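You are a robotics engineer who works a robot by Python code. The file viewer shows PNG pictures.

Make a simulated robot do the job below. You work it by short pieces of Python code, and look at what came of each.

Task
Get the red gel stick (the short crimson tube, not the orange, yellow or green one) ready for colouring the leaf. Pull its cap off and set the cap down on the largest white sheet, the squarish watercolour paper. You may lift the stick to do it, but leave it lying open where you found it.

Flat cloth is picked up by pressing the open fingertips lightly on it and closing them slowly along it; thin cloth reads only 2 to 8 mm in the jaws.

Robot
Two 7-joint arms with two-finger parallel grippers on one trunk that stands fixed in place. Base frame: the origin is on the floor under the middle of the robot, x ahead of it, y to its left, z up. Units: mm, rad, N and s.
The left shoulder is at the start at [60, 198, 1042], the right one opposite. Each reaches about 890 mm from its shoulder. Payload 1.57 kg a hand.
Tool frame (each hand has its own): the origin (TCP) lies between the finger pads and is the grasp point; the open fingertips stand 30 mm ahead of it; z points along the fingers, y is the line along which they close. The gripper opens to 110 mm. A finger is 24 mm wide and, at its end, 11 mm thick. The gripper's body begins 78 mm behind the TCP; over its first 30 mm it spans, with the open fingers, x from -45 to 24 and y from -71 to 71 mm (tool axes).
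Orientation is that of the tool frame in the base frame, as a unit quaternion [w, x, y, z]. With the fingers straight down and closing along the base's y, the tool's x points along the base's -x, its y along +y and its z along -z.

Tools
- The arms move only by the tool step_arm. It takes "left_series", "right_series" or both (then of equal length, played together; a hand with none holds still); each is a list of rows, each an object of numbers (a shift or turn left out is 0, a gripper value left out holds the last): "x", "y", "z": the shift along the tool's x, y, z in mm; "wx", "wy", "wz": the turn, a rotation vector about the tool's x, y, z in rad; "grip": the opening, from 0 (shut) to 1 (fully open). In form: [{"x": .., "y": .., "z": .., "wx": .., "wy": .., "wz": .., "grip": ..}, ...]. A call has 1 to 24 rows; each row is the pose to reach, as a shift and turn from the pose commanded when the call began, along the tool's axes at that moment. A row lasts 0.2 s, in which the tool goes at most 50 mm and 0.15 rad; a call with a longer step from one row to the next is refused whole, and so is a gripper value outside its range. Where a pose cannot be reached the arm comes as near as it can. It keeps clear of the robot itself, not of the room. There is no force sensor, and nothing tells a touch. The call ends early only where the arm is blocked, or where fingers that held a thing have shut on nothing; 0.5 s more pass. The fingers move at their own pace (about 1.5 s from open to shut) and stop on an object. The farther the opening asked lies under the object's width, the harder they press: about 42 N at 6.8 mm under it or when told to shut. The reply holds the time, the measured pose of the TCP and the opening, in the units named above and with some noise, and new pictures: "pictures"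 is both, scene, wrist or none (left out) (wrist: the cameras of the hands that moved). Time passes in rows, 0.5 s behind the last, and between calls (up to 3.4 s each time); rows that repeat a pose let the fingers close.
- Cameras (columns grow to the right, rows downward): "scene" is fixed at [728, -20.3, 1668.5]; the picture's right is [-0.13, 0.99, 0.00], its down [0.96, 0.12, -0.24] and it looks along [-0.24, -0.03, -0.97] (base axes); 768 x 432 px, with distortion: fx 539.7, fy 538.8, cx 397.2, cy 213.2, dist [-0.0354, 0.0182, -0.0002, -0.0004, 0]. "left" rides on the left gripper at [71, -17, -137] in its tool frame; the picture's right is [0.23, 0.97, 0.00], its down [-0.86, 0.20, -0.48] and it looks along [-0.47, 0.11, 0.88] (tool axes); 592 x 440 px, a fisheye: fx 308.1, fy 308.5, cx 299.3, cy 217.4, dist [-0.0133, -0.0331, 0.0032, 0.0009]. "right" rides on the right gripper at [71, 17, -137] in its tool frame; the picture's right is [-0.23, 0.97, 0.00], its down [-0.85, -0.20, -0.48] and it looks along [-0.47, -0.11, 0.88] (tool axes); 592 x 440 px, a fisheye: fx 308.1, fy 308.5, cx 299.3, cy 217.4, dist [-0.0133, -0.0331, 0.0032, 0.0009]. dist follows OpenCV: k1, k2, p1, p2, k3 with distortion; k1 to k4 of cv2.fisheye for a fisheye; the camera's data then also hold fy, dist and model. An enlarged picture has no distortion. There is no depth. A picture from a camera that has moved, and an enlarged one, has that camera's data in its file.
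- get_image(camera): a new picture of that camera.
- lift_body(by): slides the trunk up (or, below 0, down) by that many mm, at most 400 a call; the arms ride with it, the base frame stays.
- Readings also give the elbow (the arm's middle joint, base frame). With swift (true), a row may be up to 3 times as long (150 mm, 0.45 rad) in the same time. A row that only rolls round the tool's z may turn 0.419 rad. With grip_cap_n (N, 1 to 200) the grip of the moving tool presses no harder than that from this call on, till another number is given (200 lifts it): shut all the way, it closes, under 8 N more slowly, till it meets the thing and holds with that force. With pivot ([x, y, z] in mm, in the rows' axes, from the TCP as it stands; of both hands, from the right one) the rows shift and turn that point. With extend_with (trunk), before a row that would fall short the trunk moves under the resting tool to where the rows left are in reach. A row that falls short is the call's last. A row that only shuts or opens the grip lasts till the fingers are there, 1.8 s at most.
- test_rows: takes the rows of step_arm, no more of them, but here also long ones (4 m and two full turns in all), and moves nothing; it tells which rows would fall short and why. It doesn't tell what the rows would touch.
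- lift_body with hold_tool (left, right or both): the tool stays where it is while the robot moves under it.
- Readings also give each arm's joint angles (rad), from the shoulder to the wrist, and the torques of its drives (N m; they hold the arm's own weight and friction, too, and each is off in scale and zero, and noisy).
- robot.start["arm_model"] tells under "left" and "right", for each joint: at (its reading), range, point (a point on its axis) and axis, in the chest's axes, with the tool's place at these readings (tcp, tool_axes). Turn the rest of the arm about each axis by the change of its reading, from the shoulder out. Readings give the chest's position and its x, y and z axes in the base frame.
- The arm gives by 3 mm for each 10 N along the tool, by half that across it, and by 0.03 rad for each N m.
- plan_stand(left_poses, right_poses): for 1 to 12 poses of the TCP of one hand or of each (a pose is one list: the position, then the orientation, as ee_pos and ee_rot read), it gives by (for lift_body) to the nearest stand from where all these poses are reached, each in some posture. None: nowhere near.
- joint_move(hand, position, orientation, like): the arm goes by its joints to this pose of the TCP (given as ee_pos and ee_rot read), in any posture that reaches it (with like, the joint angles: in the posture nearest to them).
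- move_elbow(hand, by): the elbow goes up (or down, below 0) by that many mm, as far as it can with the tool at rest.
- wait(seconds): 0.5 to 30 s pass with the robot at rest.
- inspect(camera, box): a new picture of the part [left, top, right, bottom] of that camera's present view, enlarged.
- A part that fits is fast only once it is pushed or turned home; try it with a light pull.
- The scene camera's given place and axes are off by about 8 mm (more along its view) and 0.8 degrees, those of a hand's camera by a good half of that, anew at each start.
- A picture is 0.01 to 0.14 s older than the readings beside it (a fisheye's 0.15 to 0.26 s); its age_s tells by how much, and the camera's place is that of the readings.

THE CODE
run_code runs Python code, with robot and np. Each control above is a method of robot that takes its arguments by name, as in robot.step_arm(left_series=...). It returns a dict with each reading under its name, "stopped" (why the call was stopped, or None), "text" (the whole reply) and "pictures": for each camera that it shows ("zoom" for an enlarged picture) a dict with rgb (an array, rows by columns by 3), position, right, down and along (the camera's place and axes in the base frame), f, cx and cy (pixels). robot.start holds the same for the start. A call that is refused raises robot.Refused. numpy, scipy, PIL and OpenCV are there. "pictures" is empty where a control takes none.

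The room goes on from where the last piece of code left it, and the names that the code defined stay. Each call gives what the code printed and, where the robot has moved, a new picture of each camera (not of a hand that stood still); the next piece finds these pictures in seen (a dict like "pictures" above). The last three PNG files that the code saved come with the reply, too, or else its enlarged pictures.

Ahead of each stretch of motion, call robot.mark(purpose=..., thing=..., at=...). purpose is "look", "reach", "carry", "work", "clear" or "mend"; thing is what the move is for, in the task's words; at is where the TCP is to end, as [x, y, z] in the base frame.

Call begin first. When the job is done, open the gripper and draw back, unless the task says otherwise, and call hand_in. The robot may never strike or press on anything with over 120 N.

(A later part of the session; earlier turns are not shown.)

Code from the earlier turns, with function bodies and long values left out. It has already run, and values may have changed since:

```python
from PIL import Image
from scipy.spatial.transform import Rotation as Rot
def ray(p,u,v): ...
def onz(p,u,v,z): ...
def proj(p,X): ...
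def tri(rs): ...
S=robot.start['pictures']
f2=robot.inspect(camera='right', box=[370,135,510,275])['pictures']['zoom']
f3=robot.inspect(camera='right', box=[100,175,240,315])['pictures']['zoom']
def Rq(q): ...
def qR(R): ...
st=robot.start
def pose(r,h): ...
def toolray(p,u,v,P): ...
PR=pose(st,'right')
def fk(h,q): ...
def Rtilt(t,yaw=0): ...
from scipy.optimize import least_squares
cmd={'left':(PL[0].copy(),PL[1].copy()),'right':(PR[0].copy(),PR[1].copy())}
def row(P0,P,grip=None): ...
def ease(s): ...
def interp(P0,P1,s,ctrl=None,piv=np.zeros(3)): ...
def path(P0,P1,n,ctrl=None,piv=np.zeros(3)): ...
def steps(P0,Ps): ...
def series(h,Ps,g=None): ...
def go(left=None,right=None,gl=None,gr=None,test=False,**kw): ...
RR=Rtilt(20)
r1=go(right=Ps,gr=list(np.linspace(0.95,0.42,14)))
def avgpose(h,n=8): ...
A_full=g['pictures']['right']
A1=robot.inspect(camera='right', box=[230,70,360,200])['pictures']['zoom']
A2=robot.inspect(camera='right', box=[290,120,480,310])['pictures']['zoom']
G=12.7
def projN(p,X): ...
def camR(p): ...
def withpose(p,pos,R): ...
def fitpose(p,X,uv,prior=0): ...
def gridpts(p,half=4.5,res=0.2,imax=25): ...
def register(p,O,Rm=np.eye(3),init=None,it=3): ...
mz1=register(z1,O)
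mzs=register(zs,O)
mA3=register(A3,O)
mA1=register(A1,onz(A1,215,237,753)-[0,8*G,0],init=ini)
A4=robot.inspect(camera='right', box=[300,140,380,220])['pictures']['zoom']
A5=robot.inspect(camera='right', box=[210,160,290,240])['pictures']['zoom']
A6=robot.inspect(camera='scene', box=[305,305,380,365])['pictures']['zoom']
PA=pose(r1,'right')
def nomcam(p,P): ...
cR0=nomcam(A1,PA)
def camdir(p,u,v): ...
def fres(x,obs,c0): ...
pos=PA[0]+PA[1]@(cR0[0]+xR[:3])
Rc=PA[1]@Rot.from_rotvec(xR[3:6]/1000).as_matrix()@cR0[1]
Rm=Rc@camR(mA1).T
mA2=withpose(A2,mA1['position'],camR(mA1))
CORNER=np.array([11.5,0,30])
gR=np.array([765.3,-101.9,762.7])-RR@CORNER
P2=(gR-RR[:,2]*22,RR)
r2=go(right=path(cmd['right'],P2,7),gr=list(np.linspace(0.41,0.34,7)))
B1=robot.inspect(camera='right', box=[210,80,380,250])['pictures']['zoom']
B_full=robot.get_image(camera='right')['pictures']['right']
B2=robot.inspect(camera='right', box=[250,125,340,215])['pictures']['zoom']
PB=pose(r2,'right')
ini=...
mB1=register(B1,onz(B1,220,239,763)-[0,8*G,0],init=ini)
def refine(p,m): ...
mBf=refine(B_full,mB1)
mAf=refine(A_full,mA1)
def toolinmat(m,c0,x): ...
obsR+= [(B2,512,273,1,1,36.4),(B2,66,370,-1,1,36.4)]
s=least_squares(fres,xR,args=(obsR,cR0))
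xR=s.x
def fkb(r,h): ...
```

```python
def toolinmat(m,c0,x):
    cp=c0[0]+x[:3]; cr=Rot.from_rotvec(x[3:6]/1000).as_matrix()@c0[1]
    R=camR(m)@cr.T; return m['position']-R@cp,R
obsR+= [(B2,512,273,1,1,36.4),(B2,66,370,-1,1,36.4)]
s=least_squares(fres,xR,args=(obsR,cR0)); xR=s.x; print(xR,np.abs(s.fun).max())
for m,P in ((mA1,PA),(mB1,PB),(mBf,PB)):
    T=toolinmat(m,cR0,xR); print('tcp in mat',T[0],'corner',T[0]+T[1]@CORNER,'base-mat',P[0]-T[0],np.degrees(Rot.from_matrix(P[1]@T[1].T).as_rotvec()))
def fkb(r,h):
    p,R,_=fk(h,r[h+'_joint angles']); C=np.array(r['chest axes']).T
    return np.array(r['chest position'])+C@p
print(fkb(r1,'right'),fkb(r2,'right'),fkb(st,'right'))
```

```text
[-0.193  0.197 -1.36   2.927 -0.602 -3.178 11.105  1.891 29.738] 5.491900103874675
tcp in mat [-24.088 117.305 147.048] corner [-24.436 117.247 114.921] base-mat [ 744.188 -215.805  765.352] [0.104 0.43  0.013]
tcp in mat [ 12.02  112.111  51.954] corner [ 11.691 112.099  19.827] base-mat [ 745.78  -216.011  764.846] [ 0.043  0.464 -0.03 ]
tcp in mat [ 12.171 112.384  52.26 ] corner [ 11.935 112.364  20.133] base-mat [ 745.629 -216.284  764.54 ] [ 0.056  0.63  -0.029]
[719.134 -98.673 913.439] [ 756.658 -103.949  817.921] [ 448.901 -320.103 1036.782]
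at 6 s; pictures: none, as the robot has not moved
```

```python
B3=robot.inspect(camera='scene', box=[305,335,380,400])['pictures']['zoom']
# joint scene-camera fit
def jointfit(ms):
    R0=camR(ms[0]);p0=ms[0]['position']
    f=lambda x: np.concatenate([(projN(withpose(m,p0+x[:3],Rot.from_rotvec(x[3:]/1000).as_matrix()@R0),m['X'])-m['U']).ravel() for m in ms])
    s=least_squares(f,np.zeros(6)); return p0+s.x[:3],Rot.from_rotvec(s.x[3:]/1000).as_matrix()@R0
B4=robot.inspect(camera='scene', box=[400,320,600,432])['pictures']['zoom']
mB4=register(B4,np.array([742.3,-214,754.4]),Rot.from_euler('z',0.236,degrees=True).as_matrix())
SC=jointfit([mz1,mzs,mA3,mB4]); print(SC)
mA6=withpose(A6,*SC)
print(onz(mA6,513,318,124),onz(mA6,270,284,124))
T=toolinmat(mA1,cR0,xR)
for sy in (1,-1):
    X=T[0]+T[1]@np.array([-xR[6],sy*(46.9/2+xR[7]),xR[8]]); print(X,proj(mA6,X))
im=Image.fromarray(A6['rgb']).crop((190,220,600,340)).resize((1230,360),Image.LANCZOS); im.save('a6.png')
Image.fromarray(B3['rgb']).save('b3.png')
```

```text
108 med err 0.12383484562293393 cam in mat [-13.952 192.102 913.12 ] mat origin [ 742.262 -213.982  755.719] rot deg [-0.103  0.029  0.229]
(array([-11.657, 194.24 , 914.096]), array([[-0.122,  0.963, -0.242],
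       [ 0.993,  0.118, -0.03 ],
       [-0.   , -0.244, -0.97 ]]))
[ -4.252 142.124 124.   ] [ -4.857  93.493 124.   ]
[ -3.328 142.597 122.983] [515.071 323.077]
[ -3.34   91.916 123.075] [261.55  290.862]
at 6 s; pictures: a6.png, b3.png
```

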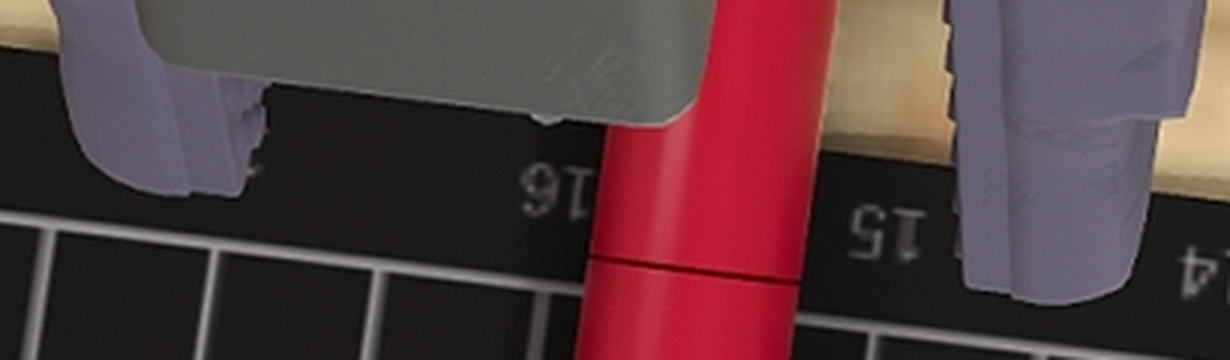

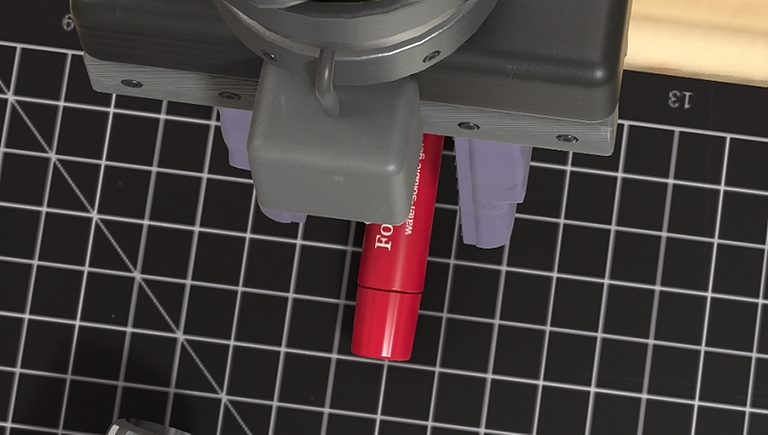

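```python
def fres2(x,obs,c0):
    pos=c0[0]+x[:3]; R=Rot.from_rotvec(x[3:6]/1000).as_matrix()@c0[1]
    gaps=sorted(set(o[5] for o in obs)); out=[]
    for p,u,v,sy,sx,gap in obs:
        X=np.array([sx*x[6],sy*((gap+x[9+gaps.index(gap)])/2+x[7]),x[8]])
        d=R@camdir(p,u,v); out+=list(np.cross(X-pos,d)/(0.15 if sx>0 else 0.6))
    return np.r_[out,x[:3]/3,x[3:6]/5,(x[6]-11.0)/0.5,(x[7]-0.9)/0.2,(x[8]-29.7)/0.5,[x[9+i]/(0.1 if g>109 else 1.0) for i,g in enumerate(gaps)]]
s=least_squares(fres2,np.r_[xR[:9],0,0,0],args=(obsR,cR0)); xR=s.x; print(xR,np.abs(s.fun).max())
T=toolinmat(mB1,cR0,xR); c=T[0]+T[1]@CORNER; print(c)
d=np.array([19.5,113.7,0.7])-c; print(d)
assert abs(d[2]+20.6)<1.2
PG=(cmd['right'][0]+d,RR)
robot.mark(purpose='reach',thing='red gel stick',at=[float(v) for v in PG[0]])
Ps=path(cmd['right'],PG,5)+[PG]
r3=go(right=Ps,gr=[None]*5+[0])
C1=robot.inspect(camera='right', box=[210,80,380,250])['pictures']['zoom']
```

```text
[-1.321 -0.158  1.32   2.557 -0.731 -3.298 10.929  1.023 29.663  2.595
 -0.752 -0.003] 2.5950405773317606
[  9.679 112.389  21.937]
[  9.821   1.311 -21.237]
time_s: 7.8
left_ee_pos: [509.3, 160.9, 1064.1]
left_ee_rot: [-0.001, 0.0, 1.0, 0.0]
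left_finger_gap: 109.9
left_joint angles: [-0.611, 0.342, -0.429, 1.491, -0.206, 1.412, 0.241]
left_joint torques: [-2.91, -8.58, 2.38, -8.29, 0.04, 0.05, 0.06]
left_elbow: [177.6, 232.5, 1325.9]
right_ee_pos: [767.5, -101.7, 795.2]
right_ee_rot: [0.175, 0.0, 0.985, 0.001]
right_finger_gap: 14.6
right_joint angles: [-0.007, 1.302, 0.358, 0.709, -0.881, 0.956, 0.443]
right_joint torques: [-7.84, -19.41, 4.81, -3.74, -0.12, -0.39, -0.03]
right_elbow: [365.9, -201.1, 1090.5]
right joints allow a turn about the tool's z of: [2.618, -3.491]
trunk travel left (down, up): [-490.0, 100.0]
chest position: [2.6, -0.5, 1041.3]
chest axes: [[1.0, 0.0, -0.0024], [0.0, 1.0, -0.0001], [0.0024, 0.0001, 1.0]]
right err [-0.642 -1.111  0.94 ] [ 0.002 -0.003  0.   ]
at 8 s; pictures: scene, right, 055_zoom.png
```

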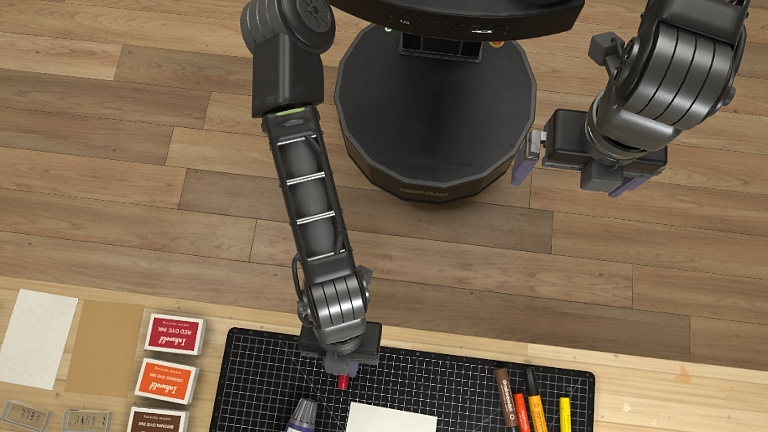

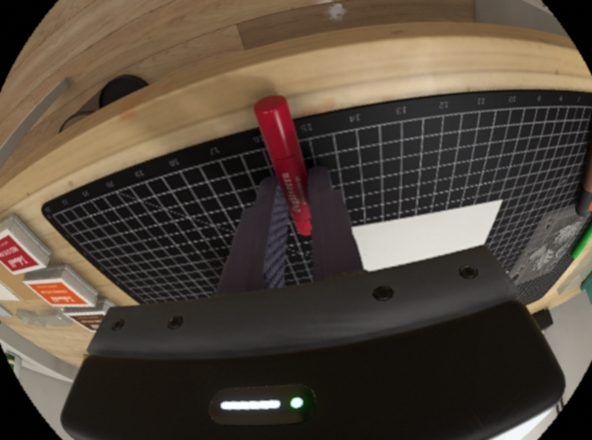

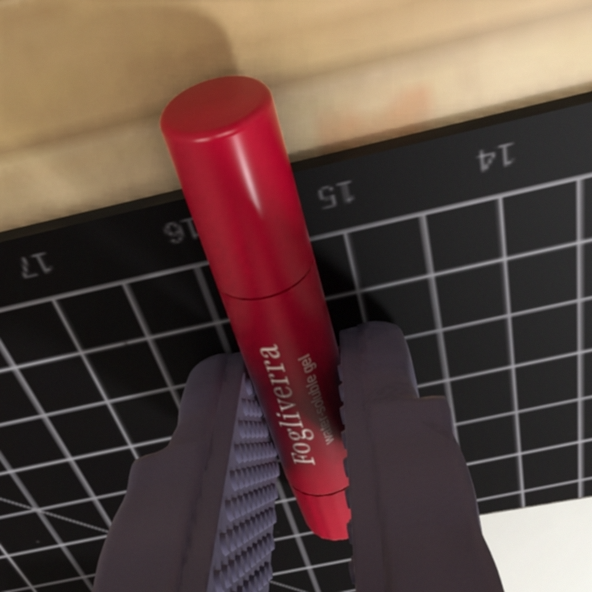

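```python
PC=pose(r3,'right')
ini=([[0,6*G,0],[0,7*G,0],[0,8*G,0],[0,10*G,0],[0,11*G,0],[0,12*G,0],[0,13*G,0]],[(50,299),(122,283),(194,266),(346,231),(422,213),(499,196),(580,177)])
mC1=register(C1,onz(C1,194,266,763)-[0,8*G,0],init=ini)
TC=toolinmat(mC1,cR0,xR); print('corner',TC[0]+TC[1]@CORNER,'base-mat',PC[0]-TC[0])
print([onz(mC1,*uv,8) for uv in [(162,120),(273,97),(223,292),(314,262)]], onz(mC1,270,297,16),onz(mC1,220,132,16))
seamT=TC[1].T@(np.array([-2.6,113.8,8])-TC[0]); aT=TC[1].T@np.array([-1.,0,0]); print('seam in tool',seamT,aT)
seamT[1]=0; aT[1]=0; aT/=np.linalg.norm(aT)
from scipy.spatial import cKDTree
def boxpts(x,y,z,s=6):
    g=np.meshgrid(*[np.linspace(a,b,max(2,int(abs(b-a)/s)+1)) for a,b in (x,y,z)]); return np.c_[[v.ravel() for v in g]].T
def handpts(h,P,gap,fingers=False):
    cy=17 if h=='right' else -17
    B=[boxpts((-24,24),(-75,75),(-150,-78)),boxpts((-15,15),(-92,92),(-95,-70)),boxpts((-48,-24),(-24,24),(-135,-78)),boxpts((24,95),(cy-26,cy+26),(-175,-120)),boxpts((-45,45),(-45,45),(-280,-150))]
    for sg in (1,-1):
        B.append(boxpts((-12,12),(sg*gap/2,sg*(gap/2+24)),(-78,0),3))
        if fingers: B.append(boxpts((-12,12),(sg*gap/2,sg*(gap/2+12)),(0,30),2))
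    return np.vstack(B)@P[1].T+P[0]
def clear(PLx,gl,PRx,gr,f=False): return cKDTree(handpts('left',PLx,gl,f)).query(handpts('right',PRx,gr,f))[0].min()
def Rx(d): return Rot.from_euler('x',d,degrees=True).as_matrix()
def plan(rr,rl,seam):
    RH=Rx(rr)@RR; PH=(seam-RH@seamT,RH)
    a=RH@aT
    RL=Rx(-rl)@Rtilt(50); up=Rx(-rl)@np.array([0,0,1.])
    PLg=(seam+13.5*a-8*up-RL@CORNER,RL)
    return PH,PLg,a,up
for rr,rl in [(40,50),(45,55),(50,55),(50,60)]:
    PH,PLg,a,up=plan(rr,rl,np.array([728,-102,860.]))
    print(rr,rl,clear(PLg,36,PH,15),clear(PLg,36,PH,15,True),clear((PLg[0]+45*a,PLg[1]),15,PH,15,True))
PH,PLg,a,up=plan(45,55,np.array([728,-102,860.]))
PLpre=(PLg[0]-30*PLg[1][:,2],PLg[1])
print(PH[0],PLg[0],PLpre[0])
cmd['left']=(np.array([509.5,160.6,1064.1]),cmd['left'][1])
n=16
Rs=path(cmd['right'],PH,12,ctrl=[[744,-102,830]],piv=seamT)
# let the roll start only once the fingers are off the mat
Rs=[]
for i in range(n):
    s=ease(min(1,(i+1)/12)); p,_R=interp(cmd['right'],PH,s,[[744,-102,830]],seamT); c=p+_R@seamT
    s2=ease(np.clip((i+1-2)/11,0,1)); R=interp(cmd['right'],PH,s2)[1]; Rs.append((c-R@seamT,R))
Ls=path(cmd['left'],PLpre,n,ctrl=[PLpre[0]-110*PLg[1][:,2]])
print([round(clear(l,60,r_,15,True)) for l,r_ in zip(Ls,Rs)])
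go(left=Ls,right=Rs,test=True)
l1=robot.inspect(camera='left', box=[160,135,250,225])['pictures']['zoom']
l2=robot.inspect(camera='left', box=[360,175,450,265])['pictures']['zoom']
```

```text
22 med err 0.21143488133243593 cam in mat [-93.081 130.631 134.463] mat origin [ 744.717 -217.218  763.833] rot deg [ 0.181  0.366 -0.132]
corner [ 19.858 113.533  -0.042] base-mat [ 747.489 -215.242  763.114]
[array([-29.675, 105.957,   8.   ]), array([-29.076, 121.566,   8.   ]), array([  0.72, 105.91,   8.  ]), array([ -1.072, 121.341,   8.   ])] [ -2.393 114.089  16.   ] [-30.215 114.269  16.   ]
seam in tool [29.665  0.242 14.538] [ 0.935 -0.001 -0.353]
40 50 19.685017645921214 5.993333606783517 31.85604820456064
45 55 25.708362238745764 6.791653490846673 45.24317085277574
50 55 27.49955756231613 7.186174316996179 52.563417320605566
50 60 29.51198699715467 7.657240413335364 53.09842261135417
[ 750.904 -118.835  876.835] [698.912 -85.657 871.642] [675.93  -69.861 882.702]
[183, 170, 153, 139, 130, 117, 96, 80, 70, 63, 63, 53, 41, 32, 27, 26]
left max step (np.float64(35.248541523706415), 0.12438865821270367)
right max step (np.float64(12.219844547759548), 0.11177381260404305)
every row is in reach
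at 8 s; pictures: scene, 058_zoom.png, 059_zoom.png
```

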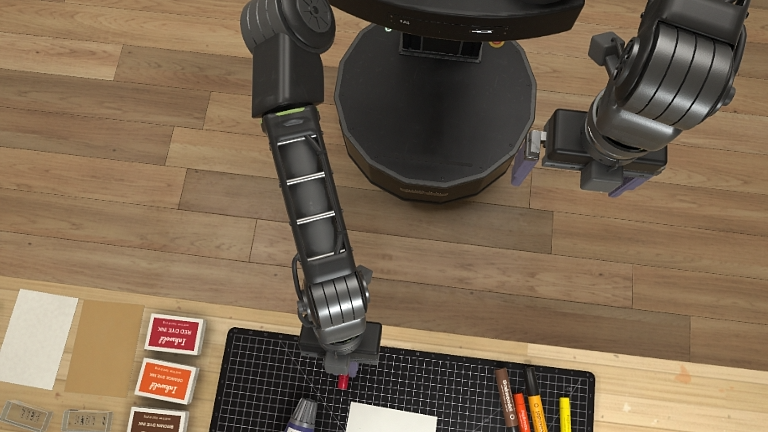

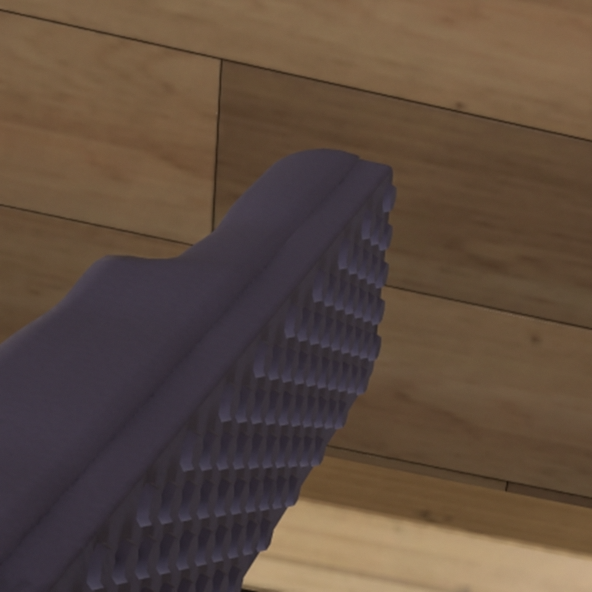

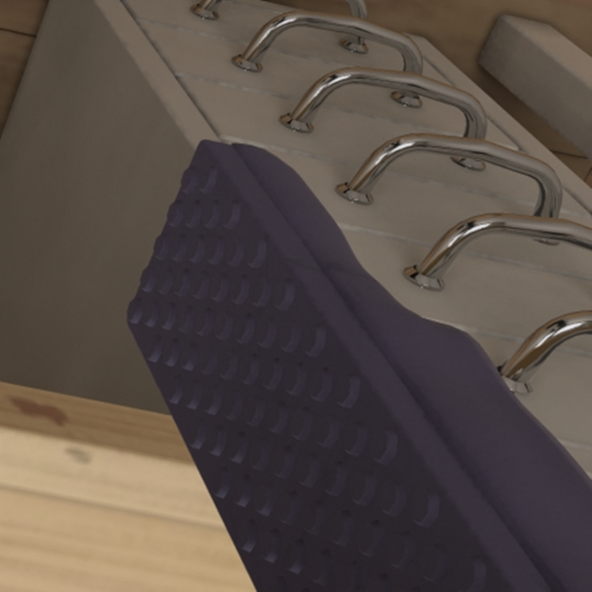

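```python
PH,PLg,a,up=plan(48,55,np.array([728,-102,860.]))
PLpre=(PLg[0]-28*PLg[1][:,2],PLg[1])
Rs=[]
for i in range(n):
    s=ease(min(1,(i+1)/12)); p,_R=interp(cmd['right'],PH,s,[[744,-102,830]],seamT); c=p+_R@seamT
    s2=ease(np.clip((i+1-2)/11,0,1)); R=interp(cmd['right'],PH,s2)[1]; Rs.append((c-R@seamT,R))
Ls=path(cmd['left'],PLpre,n,ctrl=[PLpre[0]-110*PLg[1][:,2]])
t=robot.test_rows(left_series=series('left',Ls+[PLg,PLg,(PLg[0]+45*a,PLg[1])],list(np.linspace(.95,.3,n))+[.3,.14,.14]),right_series=series('right',Rs+[PH]*3))['text']; print(t)
assert 'every row is in reach' in t
robot.mark(purpose='reach',thing='cap of the red gel stick',at=[float(v) for v in PLg[0]])
r4=go(left=Ls,right=Rs,gl=list(np.linspace(.95,.3,12))+[.3]*4)
D1=robot.inspect(camera='right', box=[210,80,380,250])['pictures']['zoom']
D2=robot.inspect(camera='left', box=[230,100,380,250])['pictures']['zoom']
D3=robot.inspect(camera='scene', box=[300,300,380,385])['pictures']['zoom']
```

```text
every row is in reach
time_s: 12.0
left_ee_pos: [676.4, -70.6, 881.1]
left_ee_rot: [0.376, -0.193, 0.803, -0.42]
left_finger_gap: 32.9
left_joint angles: [0.246, 1.002, 0.6, 1.805, -0.012, -0.506, 0.154]
left_joint torques: [-4.34, -14.49, 8.07, -4.5, -0.43, -0.78, 0.09]
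left_elbow: [333.2, 291.1, 1158.2]
right_ee_pos: [749.7, -121.5, 877.2]
right_ee_rot: [0.16, 0.068, 0.9, 0.399]
right_finger_gap: 14.5
right_joint angles: [0.515, 1.229, 0.909, 0.904, -0.391, 0.915, 0.042]
right_joint torques: [-7.04, -18.38, 9.14, -1.58, 0.66, -0.29, 0.03]
right_elbow: [332.7, -339.4, 1076.5]
left joints allow a turn about the tool's z of: [5.76, -4.538]
right joints allow a turn about the tool's z of: [3.316, -3.316]
trunk travel left (down, up): [-490.0, 100.0]
chest position: [3.9, 0.2, 1041.0]
chest axes: [[1.0, 0.0, -0.0026], [0.0, 1.0, 0.0005], [0.0026, -0.0005, 1.0]]
left err [-1.062  0.32  -0.859] [-0.001 -0.005 -0.003]
right err [-1.204 -1.807  1.27 ] [-0.004 -0.004  0.003]
at 12 s; pictures: scene, right, left, 063_zoom.png, 064_zoom.png, 065_zoom.png
```

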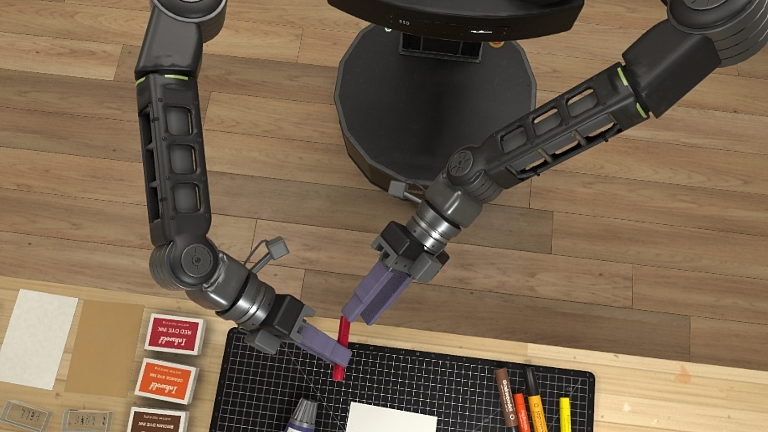

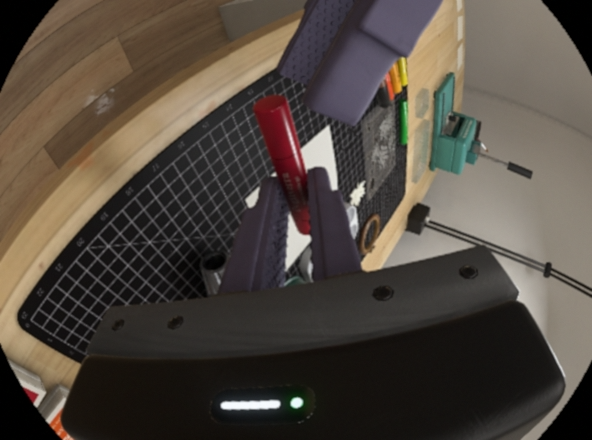

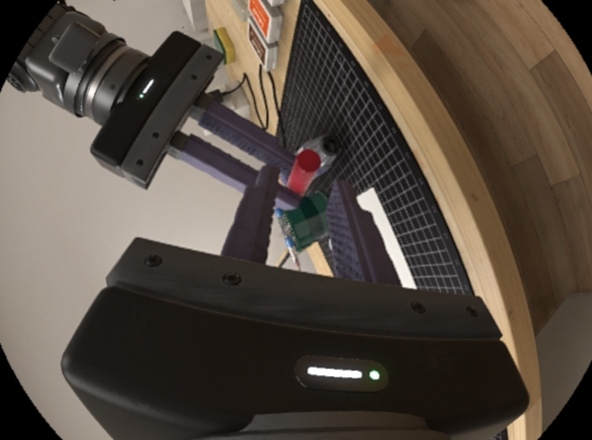

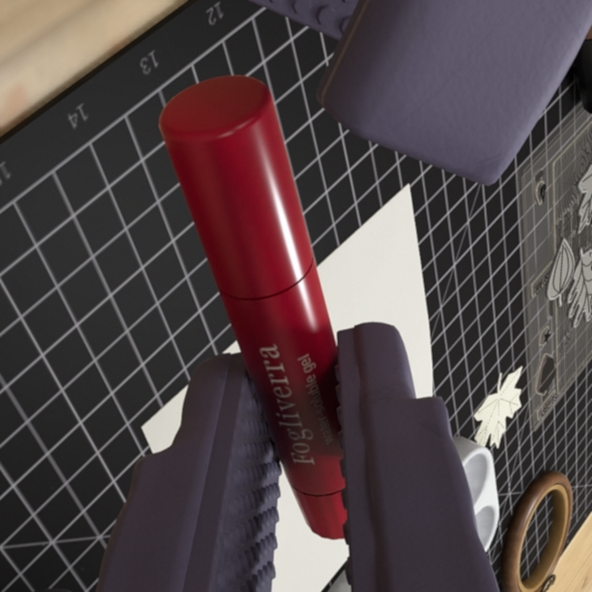

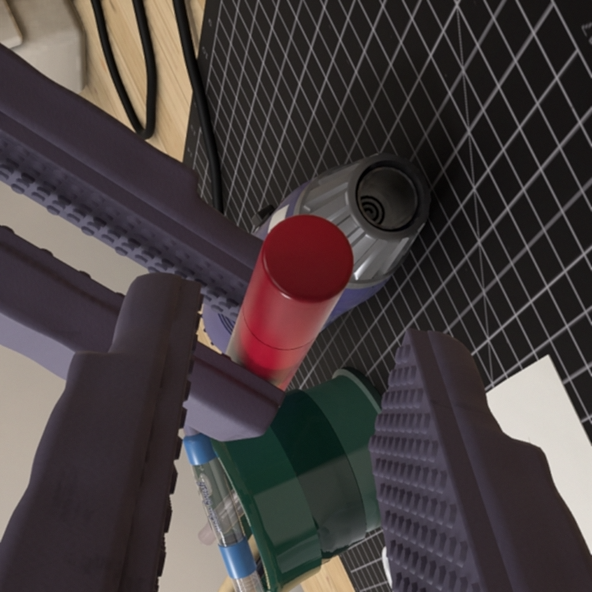

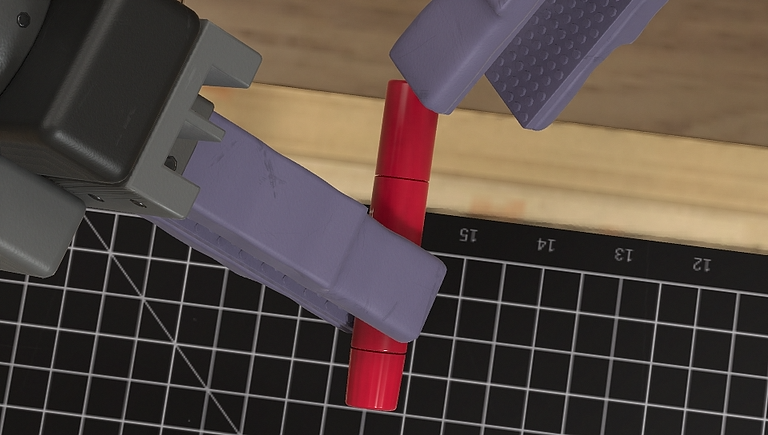

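```python
PDl=pose(r4,'left');PDr=pose(r4,'right')
cL0=nomcam(D2,PDl); print(cL0[0],[np.allclose(p['along'],S['left']['along'],atol=4e-3) for p in (l1,l2)],np.allclose(D2['along'],seen['left']['along'],atol=4e-3))
obsL=[(l1,392,166,-1,1,109.9),(l1,364,390,-1,-1,109.9),(l2,201,140,1,1,109.9),(l2,127,317,1,-1,109.9),(D2,200,281,-1,1,32.9),(D2,412,327,1,1,32.9)]
s=least_squares(fres2,[0,0,0,0,0,0,11,.9,29.7,0,0],args=(obsL,cL0)); xL=s.x; print(xL,np.abs(s.fun).max())
def calcam(p,P,c0,x): return withpose(p,P[0]+P[1]@(c0[0]+x[:3]),P[1]@Rot.from_rotvec(x[3:6]/1000).as_matrix()@c0[1])
I3=(np.zeros(3),np.eye(3))
endB=PDr[0]+PDr[1]@(seamT+27.6*aT); endL=PDl[1].T@(endB-PDl[0]); aL=PDl[1].T@PDr[1]@aT
print('kinematic cap end in L',endL,aL)
cD2=calcam(D2,I3,cL0,xL); print(proj(cD2,endL))
o,d=ray(cD2,307.5,258); endL2=o+d*((endL-o)@d); print('visual',endL2, 'dia',91/D2['f']*((endL-o)@cD2['along']))
# cross-check: the scene camera, via left pad corners
cS=withpose(D3,SC[0]+[747,-216,763],SC[1])
print('scene: cap end',proj(cS,endB),'seen (413,82)','seam',proj(cS,PDr[0]+PDr[1]@seamT),'seen (402,179)')
for sx in (1,-1):
  for sy in (1,-1):
    X=PDl[0]+PDl[1]@np.array([sx*11,sy*17.4,29.7]); print(sx,sy,'scene',proj(cS,X),'right cam',proj(calcam(D1,PDr,cR0,xR),X))
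want=PLg[1].T@(PH[0]+PH[1]@(seamT+27.6*aT)-PLg[0]); print('want',want,'shift',endL2-want)
```

```text
[  71.553  -19.193 -137.45 ] [True, True] True
[ 1.573 -1.772 -5.731 -5.639  0.542  3.09  11.951  0.81  29.859  0.849
 -0.02 ] 2.70942754472659
kinematic cap end in L [15.211 -2.849 42.556] [ 0.649 -0.016 -0.761]
[292.294 257.82 ]
visual [15.793 -0.326 42.456] dia 15.512838424914902
scene: cap end [411.442  84.404] seen (413,82) seam [398.862 180.347] seen (402,179)
1 1 scene [488.114  71.251] right cam [243.898 -25.972]
1 -1 scene [412.894  55.809] right cam [313.219  66.141]
-1 1 scene [525.877 123.779] right cam [367.494  31.82 ]
-1 -1 scene [450.687 109.908] right cam [453.41  126.491]
want [14.464 -0.168 14.082] shift [ 1.329 -0.158 28.373]
at 12 s; pictures: none, as the robot has not moved
```

```python
PLg2=(cmd['left'][0]+cmd['left'][1]@np.array([1.3,-0.2,28.4]),cmd['left'][1])
robot.mark(purpose='reach',thing='cap of the red gel stick',at=[float(v) for v in PLg2[0]])
r5=go(left=path(cmd['left'],PLg2,5)+[PLg2],gl=[None]*5+[0])
E1=robot.inspect(camera='right', box=[210,80,380,250])['pictures']['zoom']
E2=robot.inspect(camera='left', box=[230,100,380,250])['pictures']['zoom']
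E3=robot.inspect(camera='scene', box=[300,300,380,385])['pictures']['zoom']
```

```text
time_s: 14.2
left_ee_pos: [696.6, -86.5, 872.2]
left_ee_rot: [0.375, -0.193, 0.803, -0.42]
left_finger_gap: 14.6
left_joint angles: [0.195, 1.073, 0.578, 1.686, -0.005, -0.471, 0.143]
left_joint torques: [-4.05, -14.44, 7.75, -4.66, -0.39, -0.67, 0.07]
left_elbow: [342.2, 273.0, 1143.4]
right_ee_pos: [749.7, -121.4, 877.0]
right_ee_rot: [0.16, 0.068, 0.9, 0.399]
right_finger_gap: 14.5
right_joint angles: [0.517, 1.229, 0.909, 0.908, -0.391, 0.911, 0.042]
right_joint torques: [-6.9, -18.43, 8.97, -1.86, 0.69, -0.27, 0.03]
right_elbow: [332.7, -339.4, 1076.5]
left joints allow a turn about the tool's z of: [5.76, -4.538]
trunk travel left (down, up): [-490.0, 100.0]
chest position: [3.9, 0.1, 1041.0]
chest axes: [[1.0, 0.0, -0.0027], [0.0, 1.0, 0.0005], [0.0027, -0.0005, 1.0]]
left err [-1.783  0.305  1.119] [-0.002 -0.003 -0.004]
at 14 s; pictures: scene, left, 068_zoom.png, 069_zoom.png, 070_zoom.png
```

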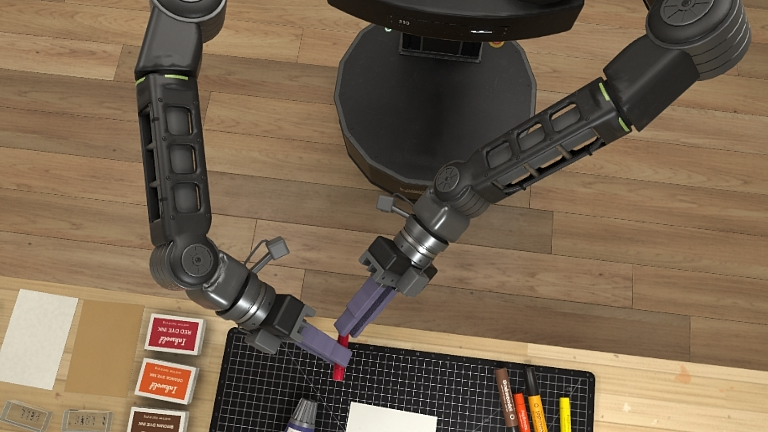

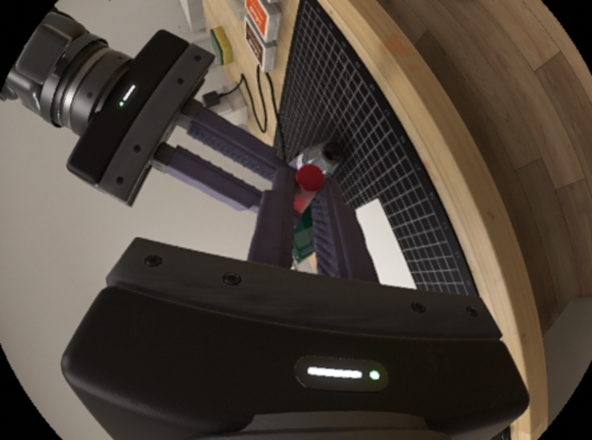

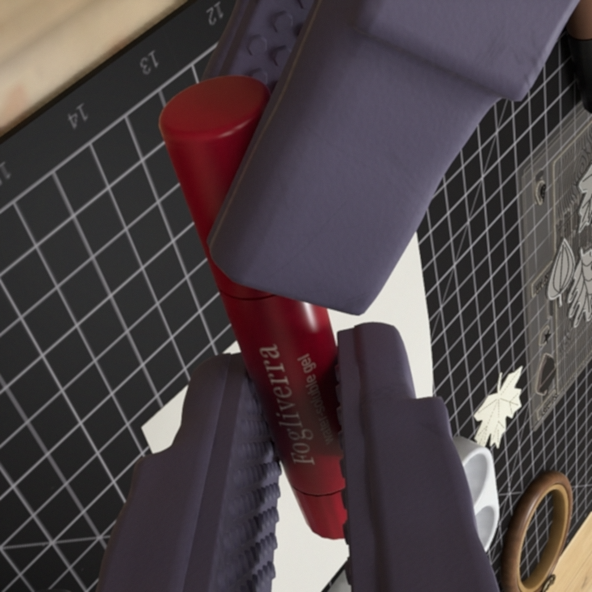

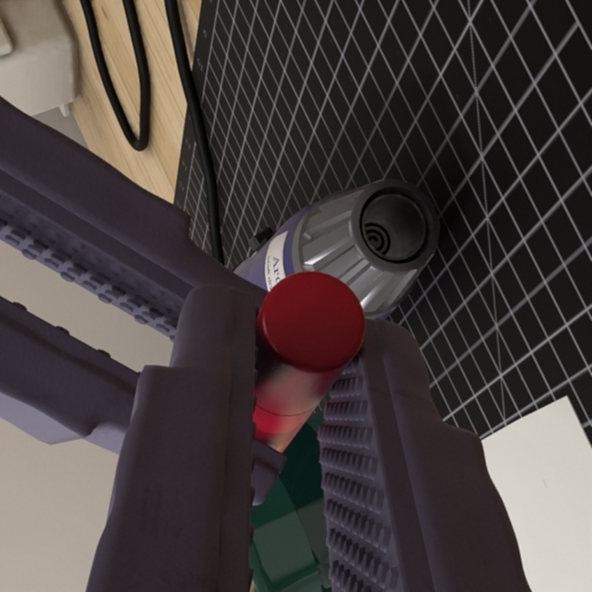

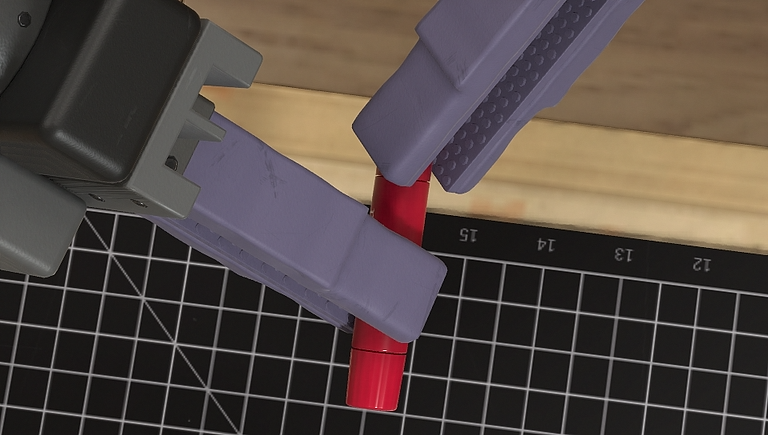

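```python
aB=pose(r5,'right')[1]@aT; print(aB)
PLp=(cmd['left'][0]+40*aB,cmd['left'][1])
robot.mark(purpose='work',thing='cap of the red gel stick',at=[float(v) for v in PLp[0]])
r6=go(left=path(cmd['left'],PLp,10))
F1=robot.inspect(camera='right', box=[180,20,400,250])['pictures']['zoom']
F2=robot.inspect(camera='left', box=[230,100,380,250])['pictures']['zoom']
F3=robot.inspect(camera='scene', box=[300,285,380,385])['pictures']['zoom']
```

```text
[-1.    -0.012  0.004]
time_s: 16.5
left_ee_pos: [658.7, -88.2, 871.7]
left_ee_rot: [0.375, -0.193, 0.804, -0.42]
left_finger_gap: 14.6
left_joint angles: [0.211, 1.018, 0.586, 1.847, 0.007, -0.576, 0.152]
left_joint torques: [-3.97, -13.6, 7.88, -4.28, -0.57, -0.81, 0.11]
left_elbow: [335.3, 282.5, 1158.7]
right_ee_pos: [750.2, -121.3, 877.1]
right_ee_rot: [0.159, 0.072, 0.9, 0.399]
right_finger_gap: 14.5
right_joint angles: [0.513, 1.229, 0.908, 0.904, -0.389, 0.913, 0.047]
right_joint torques: [-7.33, -18.23, 9.0, -1.89, 0.66, -0.3, 0.02]
right_elbow: [332.7, -339.4, 1076.5]
left joints allow a turn about the tool's z of: [5.76, -4.538]
trunk travel left (down, up): [-490.0, 100.0]
chest position: [3.8, 0.1, 1041.0]
chest axes: [[1.0, 0.0, -0.0026], [0.0, 1.0, 0.0005], [0.0026, -0.0005, 1.0]]
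left err [ 0.314 -0.905  0.46 ] [-0.001 -0.003 -0.005]
at 16 s; pictures: scene, left, 073_zoom.png, 074_zoom.png, 075_zoom.png
```

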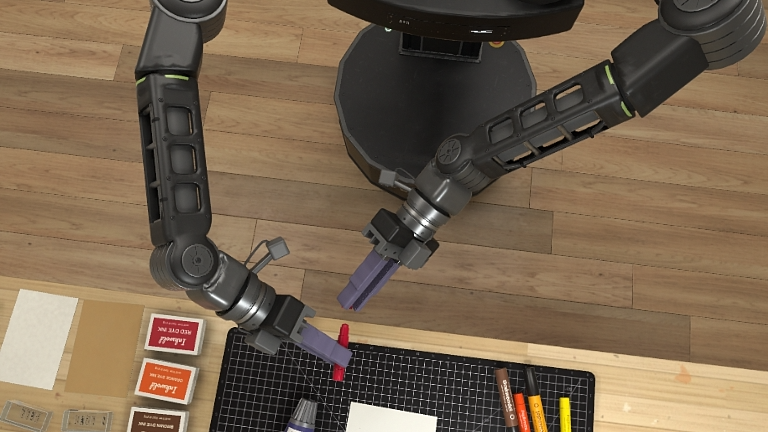

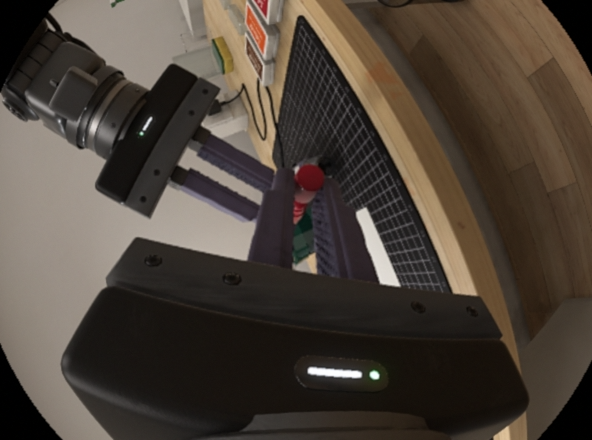

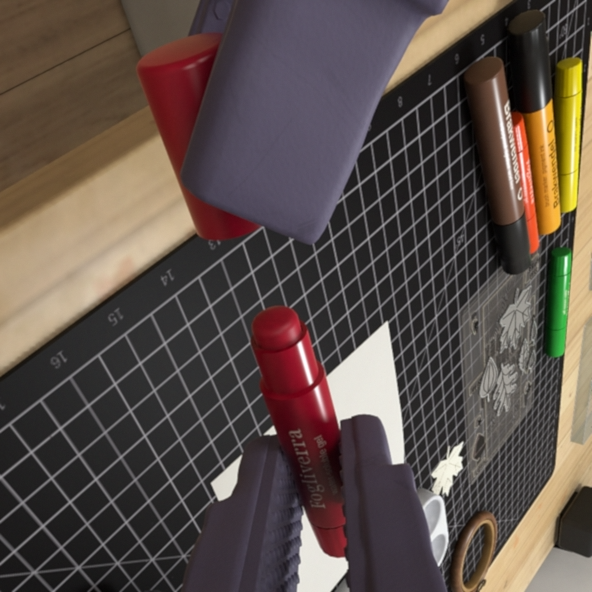

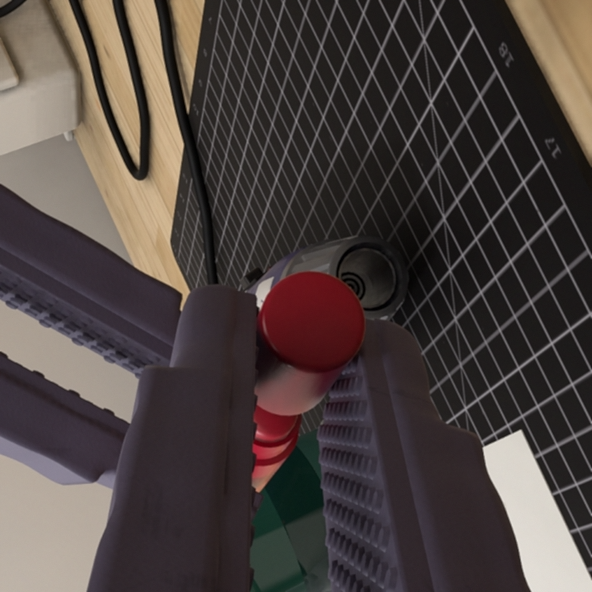

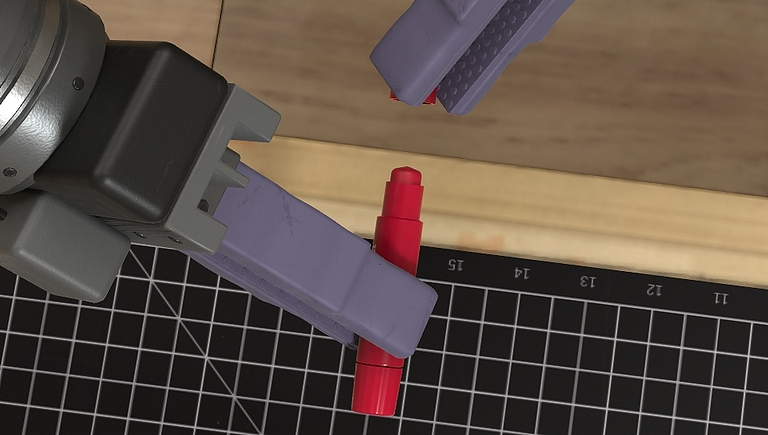

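```python
PEl=pose(r5,'left');PEr=pose(r5,'right')
endL=PEl[1].T@(PEr[0]+PEr[1]@(seamT+27.6*aT)-PEl[0]); aL=PEl[1].T@PEr[1]@aT
cF2=calcam(F2,I3,cL0,xL); o,d=ray(cF2,311.5,322); capEnd=o+d*((endL-o)@d); print(endL,capEnd,aL)
aL[1]=0; aL/=np.linalg.norm(aL); capEnd[1]=0; capC=capEnd-13.8*aL
upL=np.array([aL[2],0,-aL[0]]); print('axis above corner',(capC-CORNER)@upL,'tilt for level',np.degrees(np.arctan2(-aL[2],aL[0])))
RP=Rtilt(50,-13)
PP=(np.array([868,3,763.3+8])-RP@capC,RP)
PPpre=(PP[0]+[-6,1.5,14],RP)
print(PP[0],np.linalg.norm(PP[0]-243*RP[:,2]-[62,199,1041]))
n=16
Ls=path(cmd['left'],PPpre,n,ctrl=[[660,20,870],[830,20,850]],piv=capC)
stickpts=np.array([PH[0]+PH[1]@(seamT+t*aT) for t in np.arange(-66,22,2)])
print([round(clear(l,15,PH,15,True)) for l in Ls+[PP]])
print([round(cKDTree(np.vstack([handpts('left',l,15,True),[l[0]+l[1]@(capC-20*aL)]])).query(stickpts)[0].min()-8) for l in Ls+[PP]])
print([round(handpts('left',l,15,True)[:,2].min()-763) for l in Ls+[PP]],[round(handpts('left',l,15)[:,2].min()-763) for l in Ls+[PP]])
go(left=Ls+[PP],test=True)
```

```text
[14.311 -0.932 15.462] [14.624 -0.348 15.502] [ 0.65  -0.015 -0.76 ]
axis above corner 7.047647110332831 tilt for level 49.469140563413944
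[852.142   6.661 792.339] 633.8639791089834
[48, 52, 55, 58, 62, 61, 62, 67, 70, 58, 44, 28, 23, 21, 19, 18, 20]
[6, 10, 22, 34, 42, 53, 66, 76, 81, 66, 52, 41, 33, 28, 23, 22, 22]
[53, 56, 61, 68, 75, 79, 77, 72, 65, 57, 48, 38, 29, 21, 17, 15, 1] [53, 56, 61, 68, 75, 81, 86, 83, 78, 71, 63, 55, 47, 40, 36, 34, 20]
left max step (np.float64(27.86157093803481), 0.09601782024654609)
every row is in reach
at 16 s; pictures: scene
```

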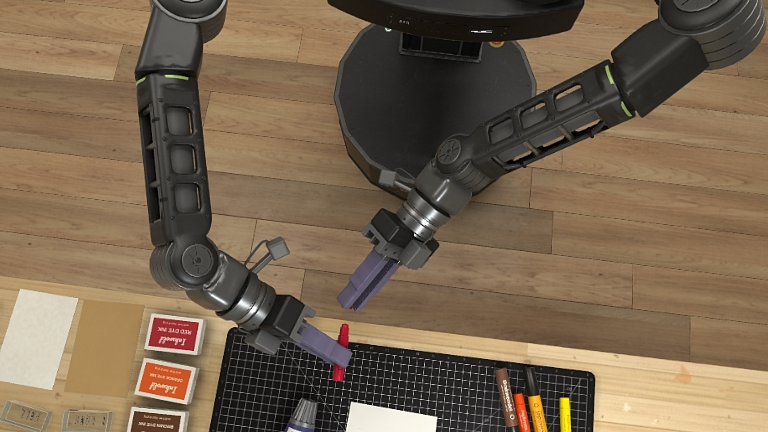

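```python
RP=Rtilt(49.7,-13)
PP=(np.array([868,5,763.3+8])-RP@capC,RP)
PPpre=(PP[0]+[-6,1.5,14],RP)
Ls=path(cmd['left'],PPpre,14,ctrl=[[660,20,870],[830,30,850]],piv=capC)
print([round(clear(l,15,PH,15,True)) for l in Ls+[PP]])
robot.mark(purpose='carry',thing='cap of the red gel stick',at=[float(v) for v in PP[0]])
r7=go(left=Ls)
G_full=robot.get_image(camera='left')['pictures']['left']
G1=robot.inspect(camera='left', box=[190,20,430,260])['pictures']['zoom']
G2=robot.inspect(camera='right', box=[260,90,420,250])['pictures']['zoom']
G3=robot.inspect(camera='left', box=[230,100,380,250])['pictures']['zoom']
```

```text
[49, 53, 56, 61, 63, 64, 71, 76, 58, 40, 28, 25, 22, 20, 22]
time_s: 19.8
left_ee_pos: [845.5, 8.8, 807.9]
left_ee_rot: [0.419, 0.105, 0.901, -0.046]
left_finger_gap: 14.6
left_joint angles: [-0.349, 1.4, -0.419, 0.771, 0.134, 0.206, -0.065]
left_joint torques: [-5.71, -19.03, 0.35, -9.2, 0.1, -1.0, 0.07]
left_elbow: [356.2, 119.0, 1091.5]
right_ee_pos: [749.1, -122.8, 876.4]
right_ee_rot: [0.159, 0.072, 0.9, 0.399]
right_finger_gap: 14.5
right_joint angles: [0.513, 1.229, 0.908, 0.906, -0.389, 0.911, 0.047]
right_joint torques: [-7.07, -17.78, 8.67, -1.93, 0.68, -0.25, 0.01]
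right_elbow: [332.7, -339.4, 1076.5]
left joints allow a turn about the tool's z of: [3.665, -3.665]
trunk travel left (down, up): [-490.0, 100.0]
chest position: [4.2, -0.1, 1041.0]
chest axes: [[1.0, 0.0, -0.003], [0.0, 1.0, 0.0008], [0.003, -0.0008, 1.0]]
left err [-0.75  -1.336  1.476] [ 0.004 -0.004 -0.003]
at 20 s; pictures: scene, left, 081_zoom.png, 082_zoom.png, 083_zoom.png
```

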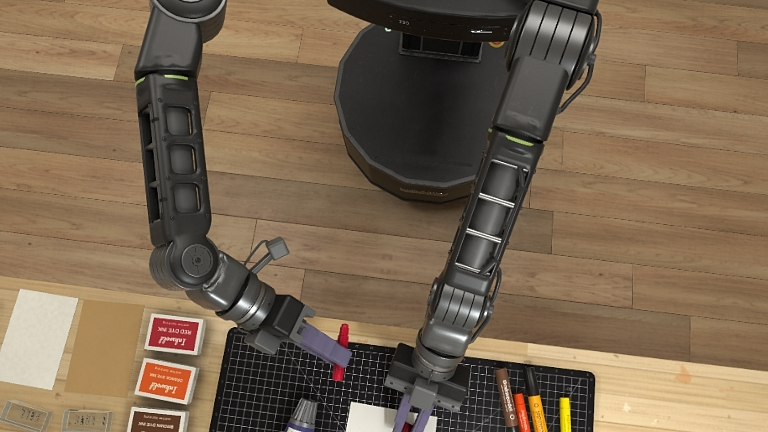

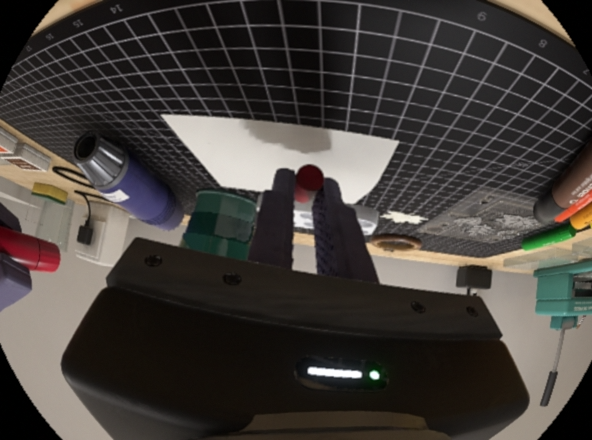

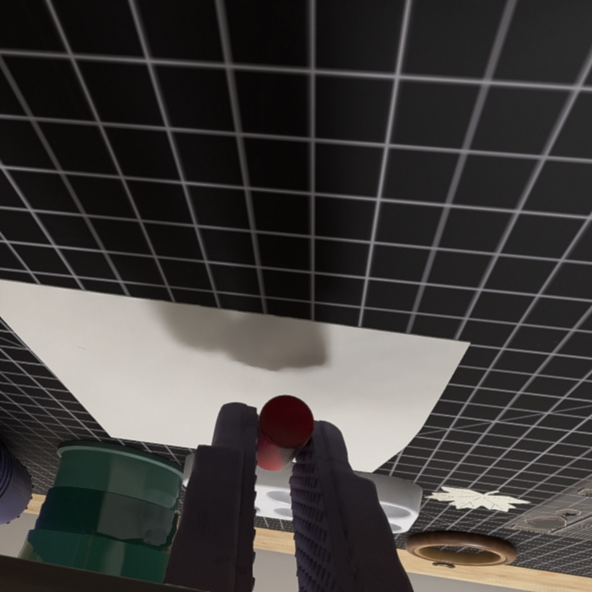

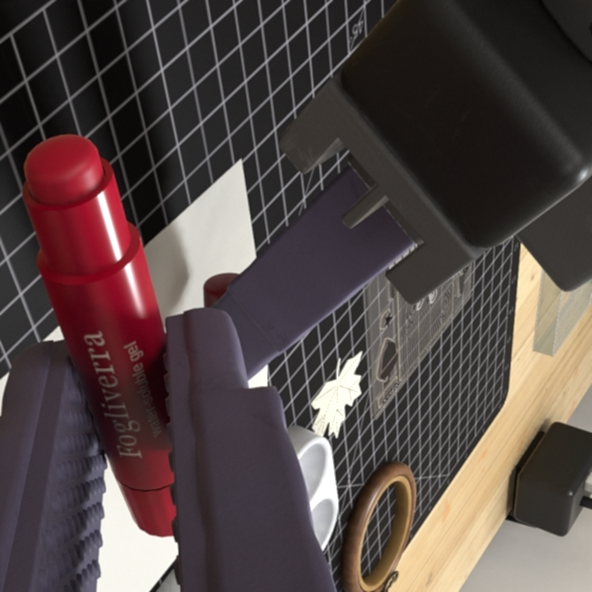

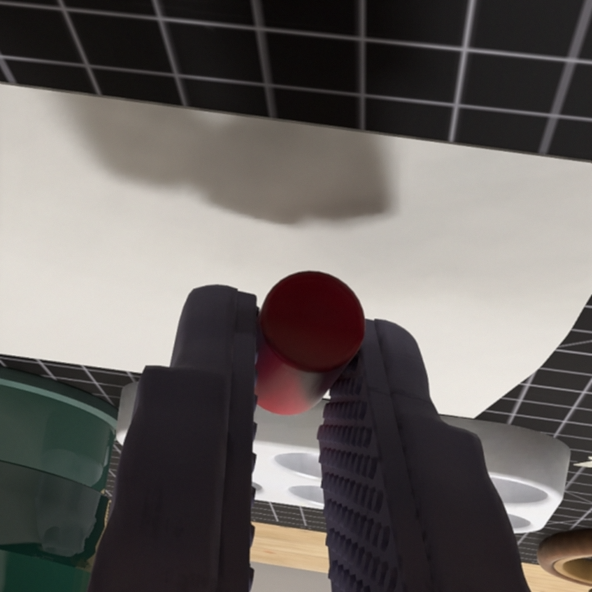

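```python
PGl=pose(r7,'left')
cG1=calcam(G1,PGl,cL0,xL); OM=np.array([747.,-216,763])
uvs=[(229,65),(312,71),(398,77),(486,82),(150,61),(184,181),(248,187),(312,192),(380,198),(447,204),(434,248),(200,225),(99,122),(545,156)]
Xs=np.array([onz(cG1,*u,763)-OM for u in uvs]); print((Xs[:,:2]/G).T)
Xi=np.c_[np.round(Xs[:,:2]/G)*G,np.zeros(len(Xs))]
mG1=register(cG1,OM,init=(Xi,uvs))
mGf=refine(G_full,mG1)
for m in (mG1,mGf):
    T=toolinmat(m,cL0,xL); print('cap centre',T[0]+T[1]@capC,'end',T[0]+T[1]@capEnd,'corner',T[0]+T[1]@CORNER,'axis',T[1]@aL,'y axis',T[1][:,1],'base-mat',PGl[0]-T[0])
print('paper corner',onz(mG1,470,343,0), tri([ray(mG1,470,343),ray(mA2,429,126)]))
```

```text
[[ 1.054  1.062  1.066  1.057  1.069  3.025  3.033  3.02   3.02   3.023
   4.033  4.019  2.038  2.026]
 [16.946 17.943 18.946 19.937 15.963 15.969 16.969 17.946 18.957 19.93
  19.943 16.036 14.962 20.943]]
77 med err 0.2125404390530085 cam in mat [-59.974 240.808  81.203] mat origin [ 748.436 -216.845  762.888] rot deg [-0.013  0.185  0.123]
102 0.09804399100634124 [-60.04  241.018  81.14 ]
cap centre [113.281 221.809  24.347] end [ 99.85  224.98   24.213] corner [112.626 222.007  17.293] axis [-0.973  0.23  -0.01 ] y axis [0.23  0.973 0.006] base-mat [ 748.097 -216.625  762.521]
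cap centre [113.328 222.027  24.627] end [ 99.898 225.196  24.466] corner [112.687 222.224  17.571] axis [-0.973  0.23  -0.012] y axis [0.23  0.973 0.006] base-mat [ 748.091 -216.847  762.273]
paper corner [ 88.097 270.755   0.   ] (array([ 86.833, 270.342,   0.563]), [np.float64(0.2010122154421455), np.float64(0.20101221544218925)])
at 20 s; pictures: none, as the robot has not moved
```

```python
PP=(cmd['left'][0]+np.array([7,-1.6,-15.9]),cmd['left'][1])
robot.mark(purpose='carry',thing='cap of the red gel stick',at=[float(v) for v in PP[0]])
r8=go(left=path(cmd['left'],PP,5))
H_full=robot.get_image(camera='left')['pictures']['left']
m0=withpose(H_full,mGf['position']+H_full['position']-G_full['position'],camR(mGf))
mH=refine(H_full,m0); T=toolinmat(mH,cL0,xL); cc=T[0]+T[1]@capC; print('cap centre',cc)
if cc[2]<9.8:
    robot.mark(purpose='clear',thing='cap of the red gel stick',at=[float(v) for v in PP[0]])
    r9=go(left=[PP],gl=[0.25])
H1=robot.inspect(camera='left', box=[230,100,380,250])['pictures']['zoom']
H2=robot.inspect(camera='scene', box=[340,370,460,432])['pictures']['zoom']
```

```text
time_s: 21.0
left_ee_pos: [852.5, 7.1, 792.5]
left_ee_rot: [0.42, 0.104, 0.901, -0.046]
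left_finger_gap: 14.6
left_joint angles: [-0.314, 1.485, -0.426, 0.639, 0.134, 0.246, -0.052]
left_joint torques: [-6.03, -19.14, 0.11, -8.7, 0.08, -0.9, 0.09]
left_elbow: [361.4, 121.5, 1063.0]
right_ee_pos: [749.1, -122.7, 876.5]
right_ee_rot: [0.159, 0.072, 0.9, 0.399]
right_finger_gap: 14.5
right_joint angles: [0.515, 1.227, 0.908, 0.908, -0.389, 0.911, 0.047]
right_joint torques: [-7.01, -18.08, 8.84, -1.89, 0.7, -0.24, -0.06]
right_elbow: [332.7, -339.4, 1076.5]
left joints allow a turn about the tool's z of: [3.491, -3.491]
trunk travel left (down, up): [-490.0, 100.0]
chest position: [4.2, -0.1, 1041.1]
chest axes: [[1.0, 0.0, -0.003], [0.0, 1.0, 0.0008], [0.003, -0.0008, 1.0]]
left err [-0.75  -1.436  1.976] [ 0.003 -0.005 -0.001]
94 0.0992288408715433 [-52.624 240.206  67.005]
cap centre [120.662 221.245  10.233]
at 21 s; pictures: scene, left, 087_zoom.png, 088_zoom.png
```

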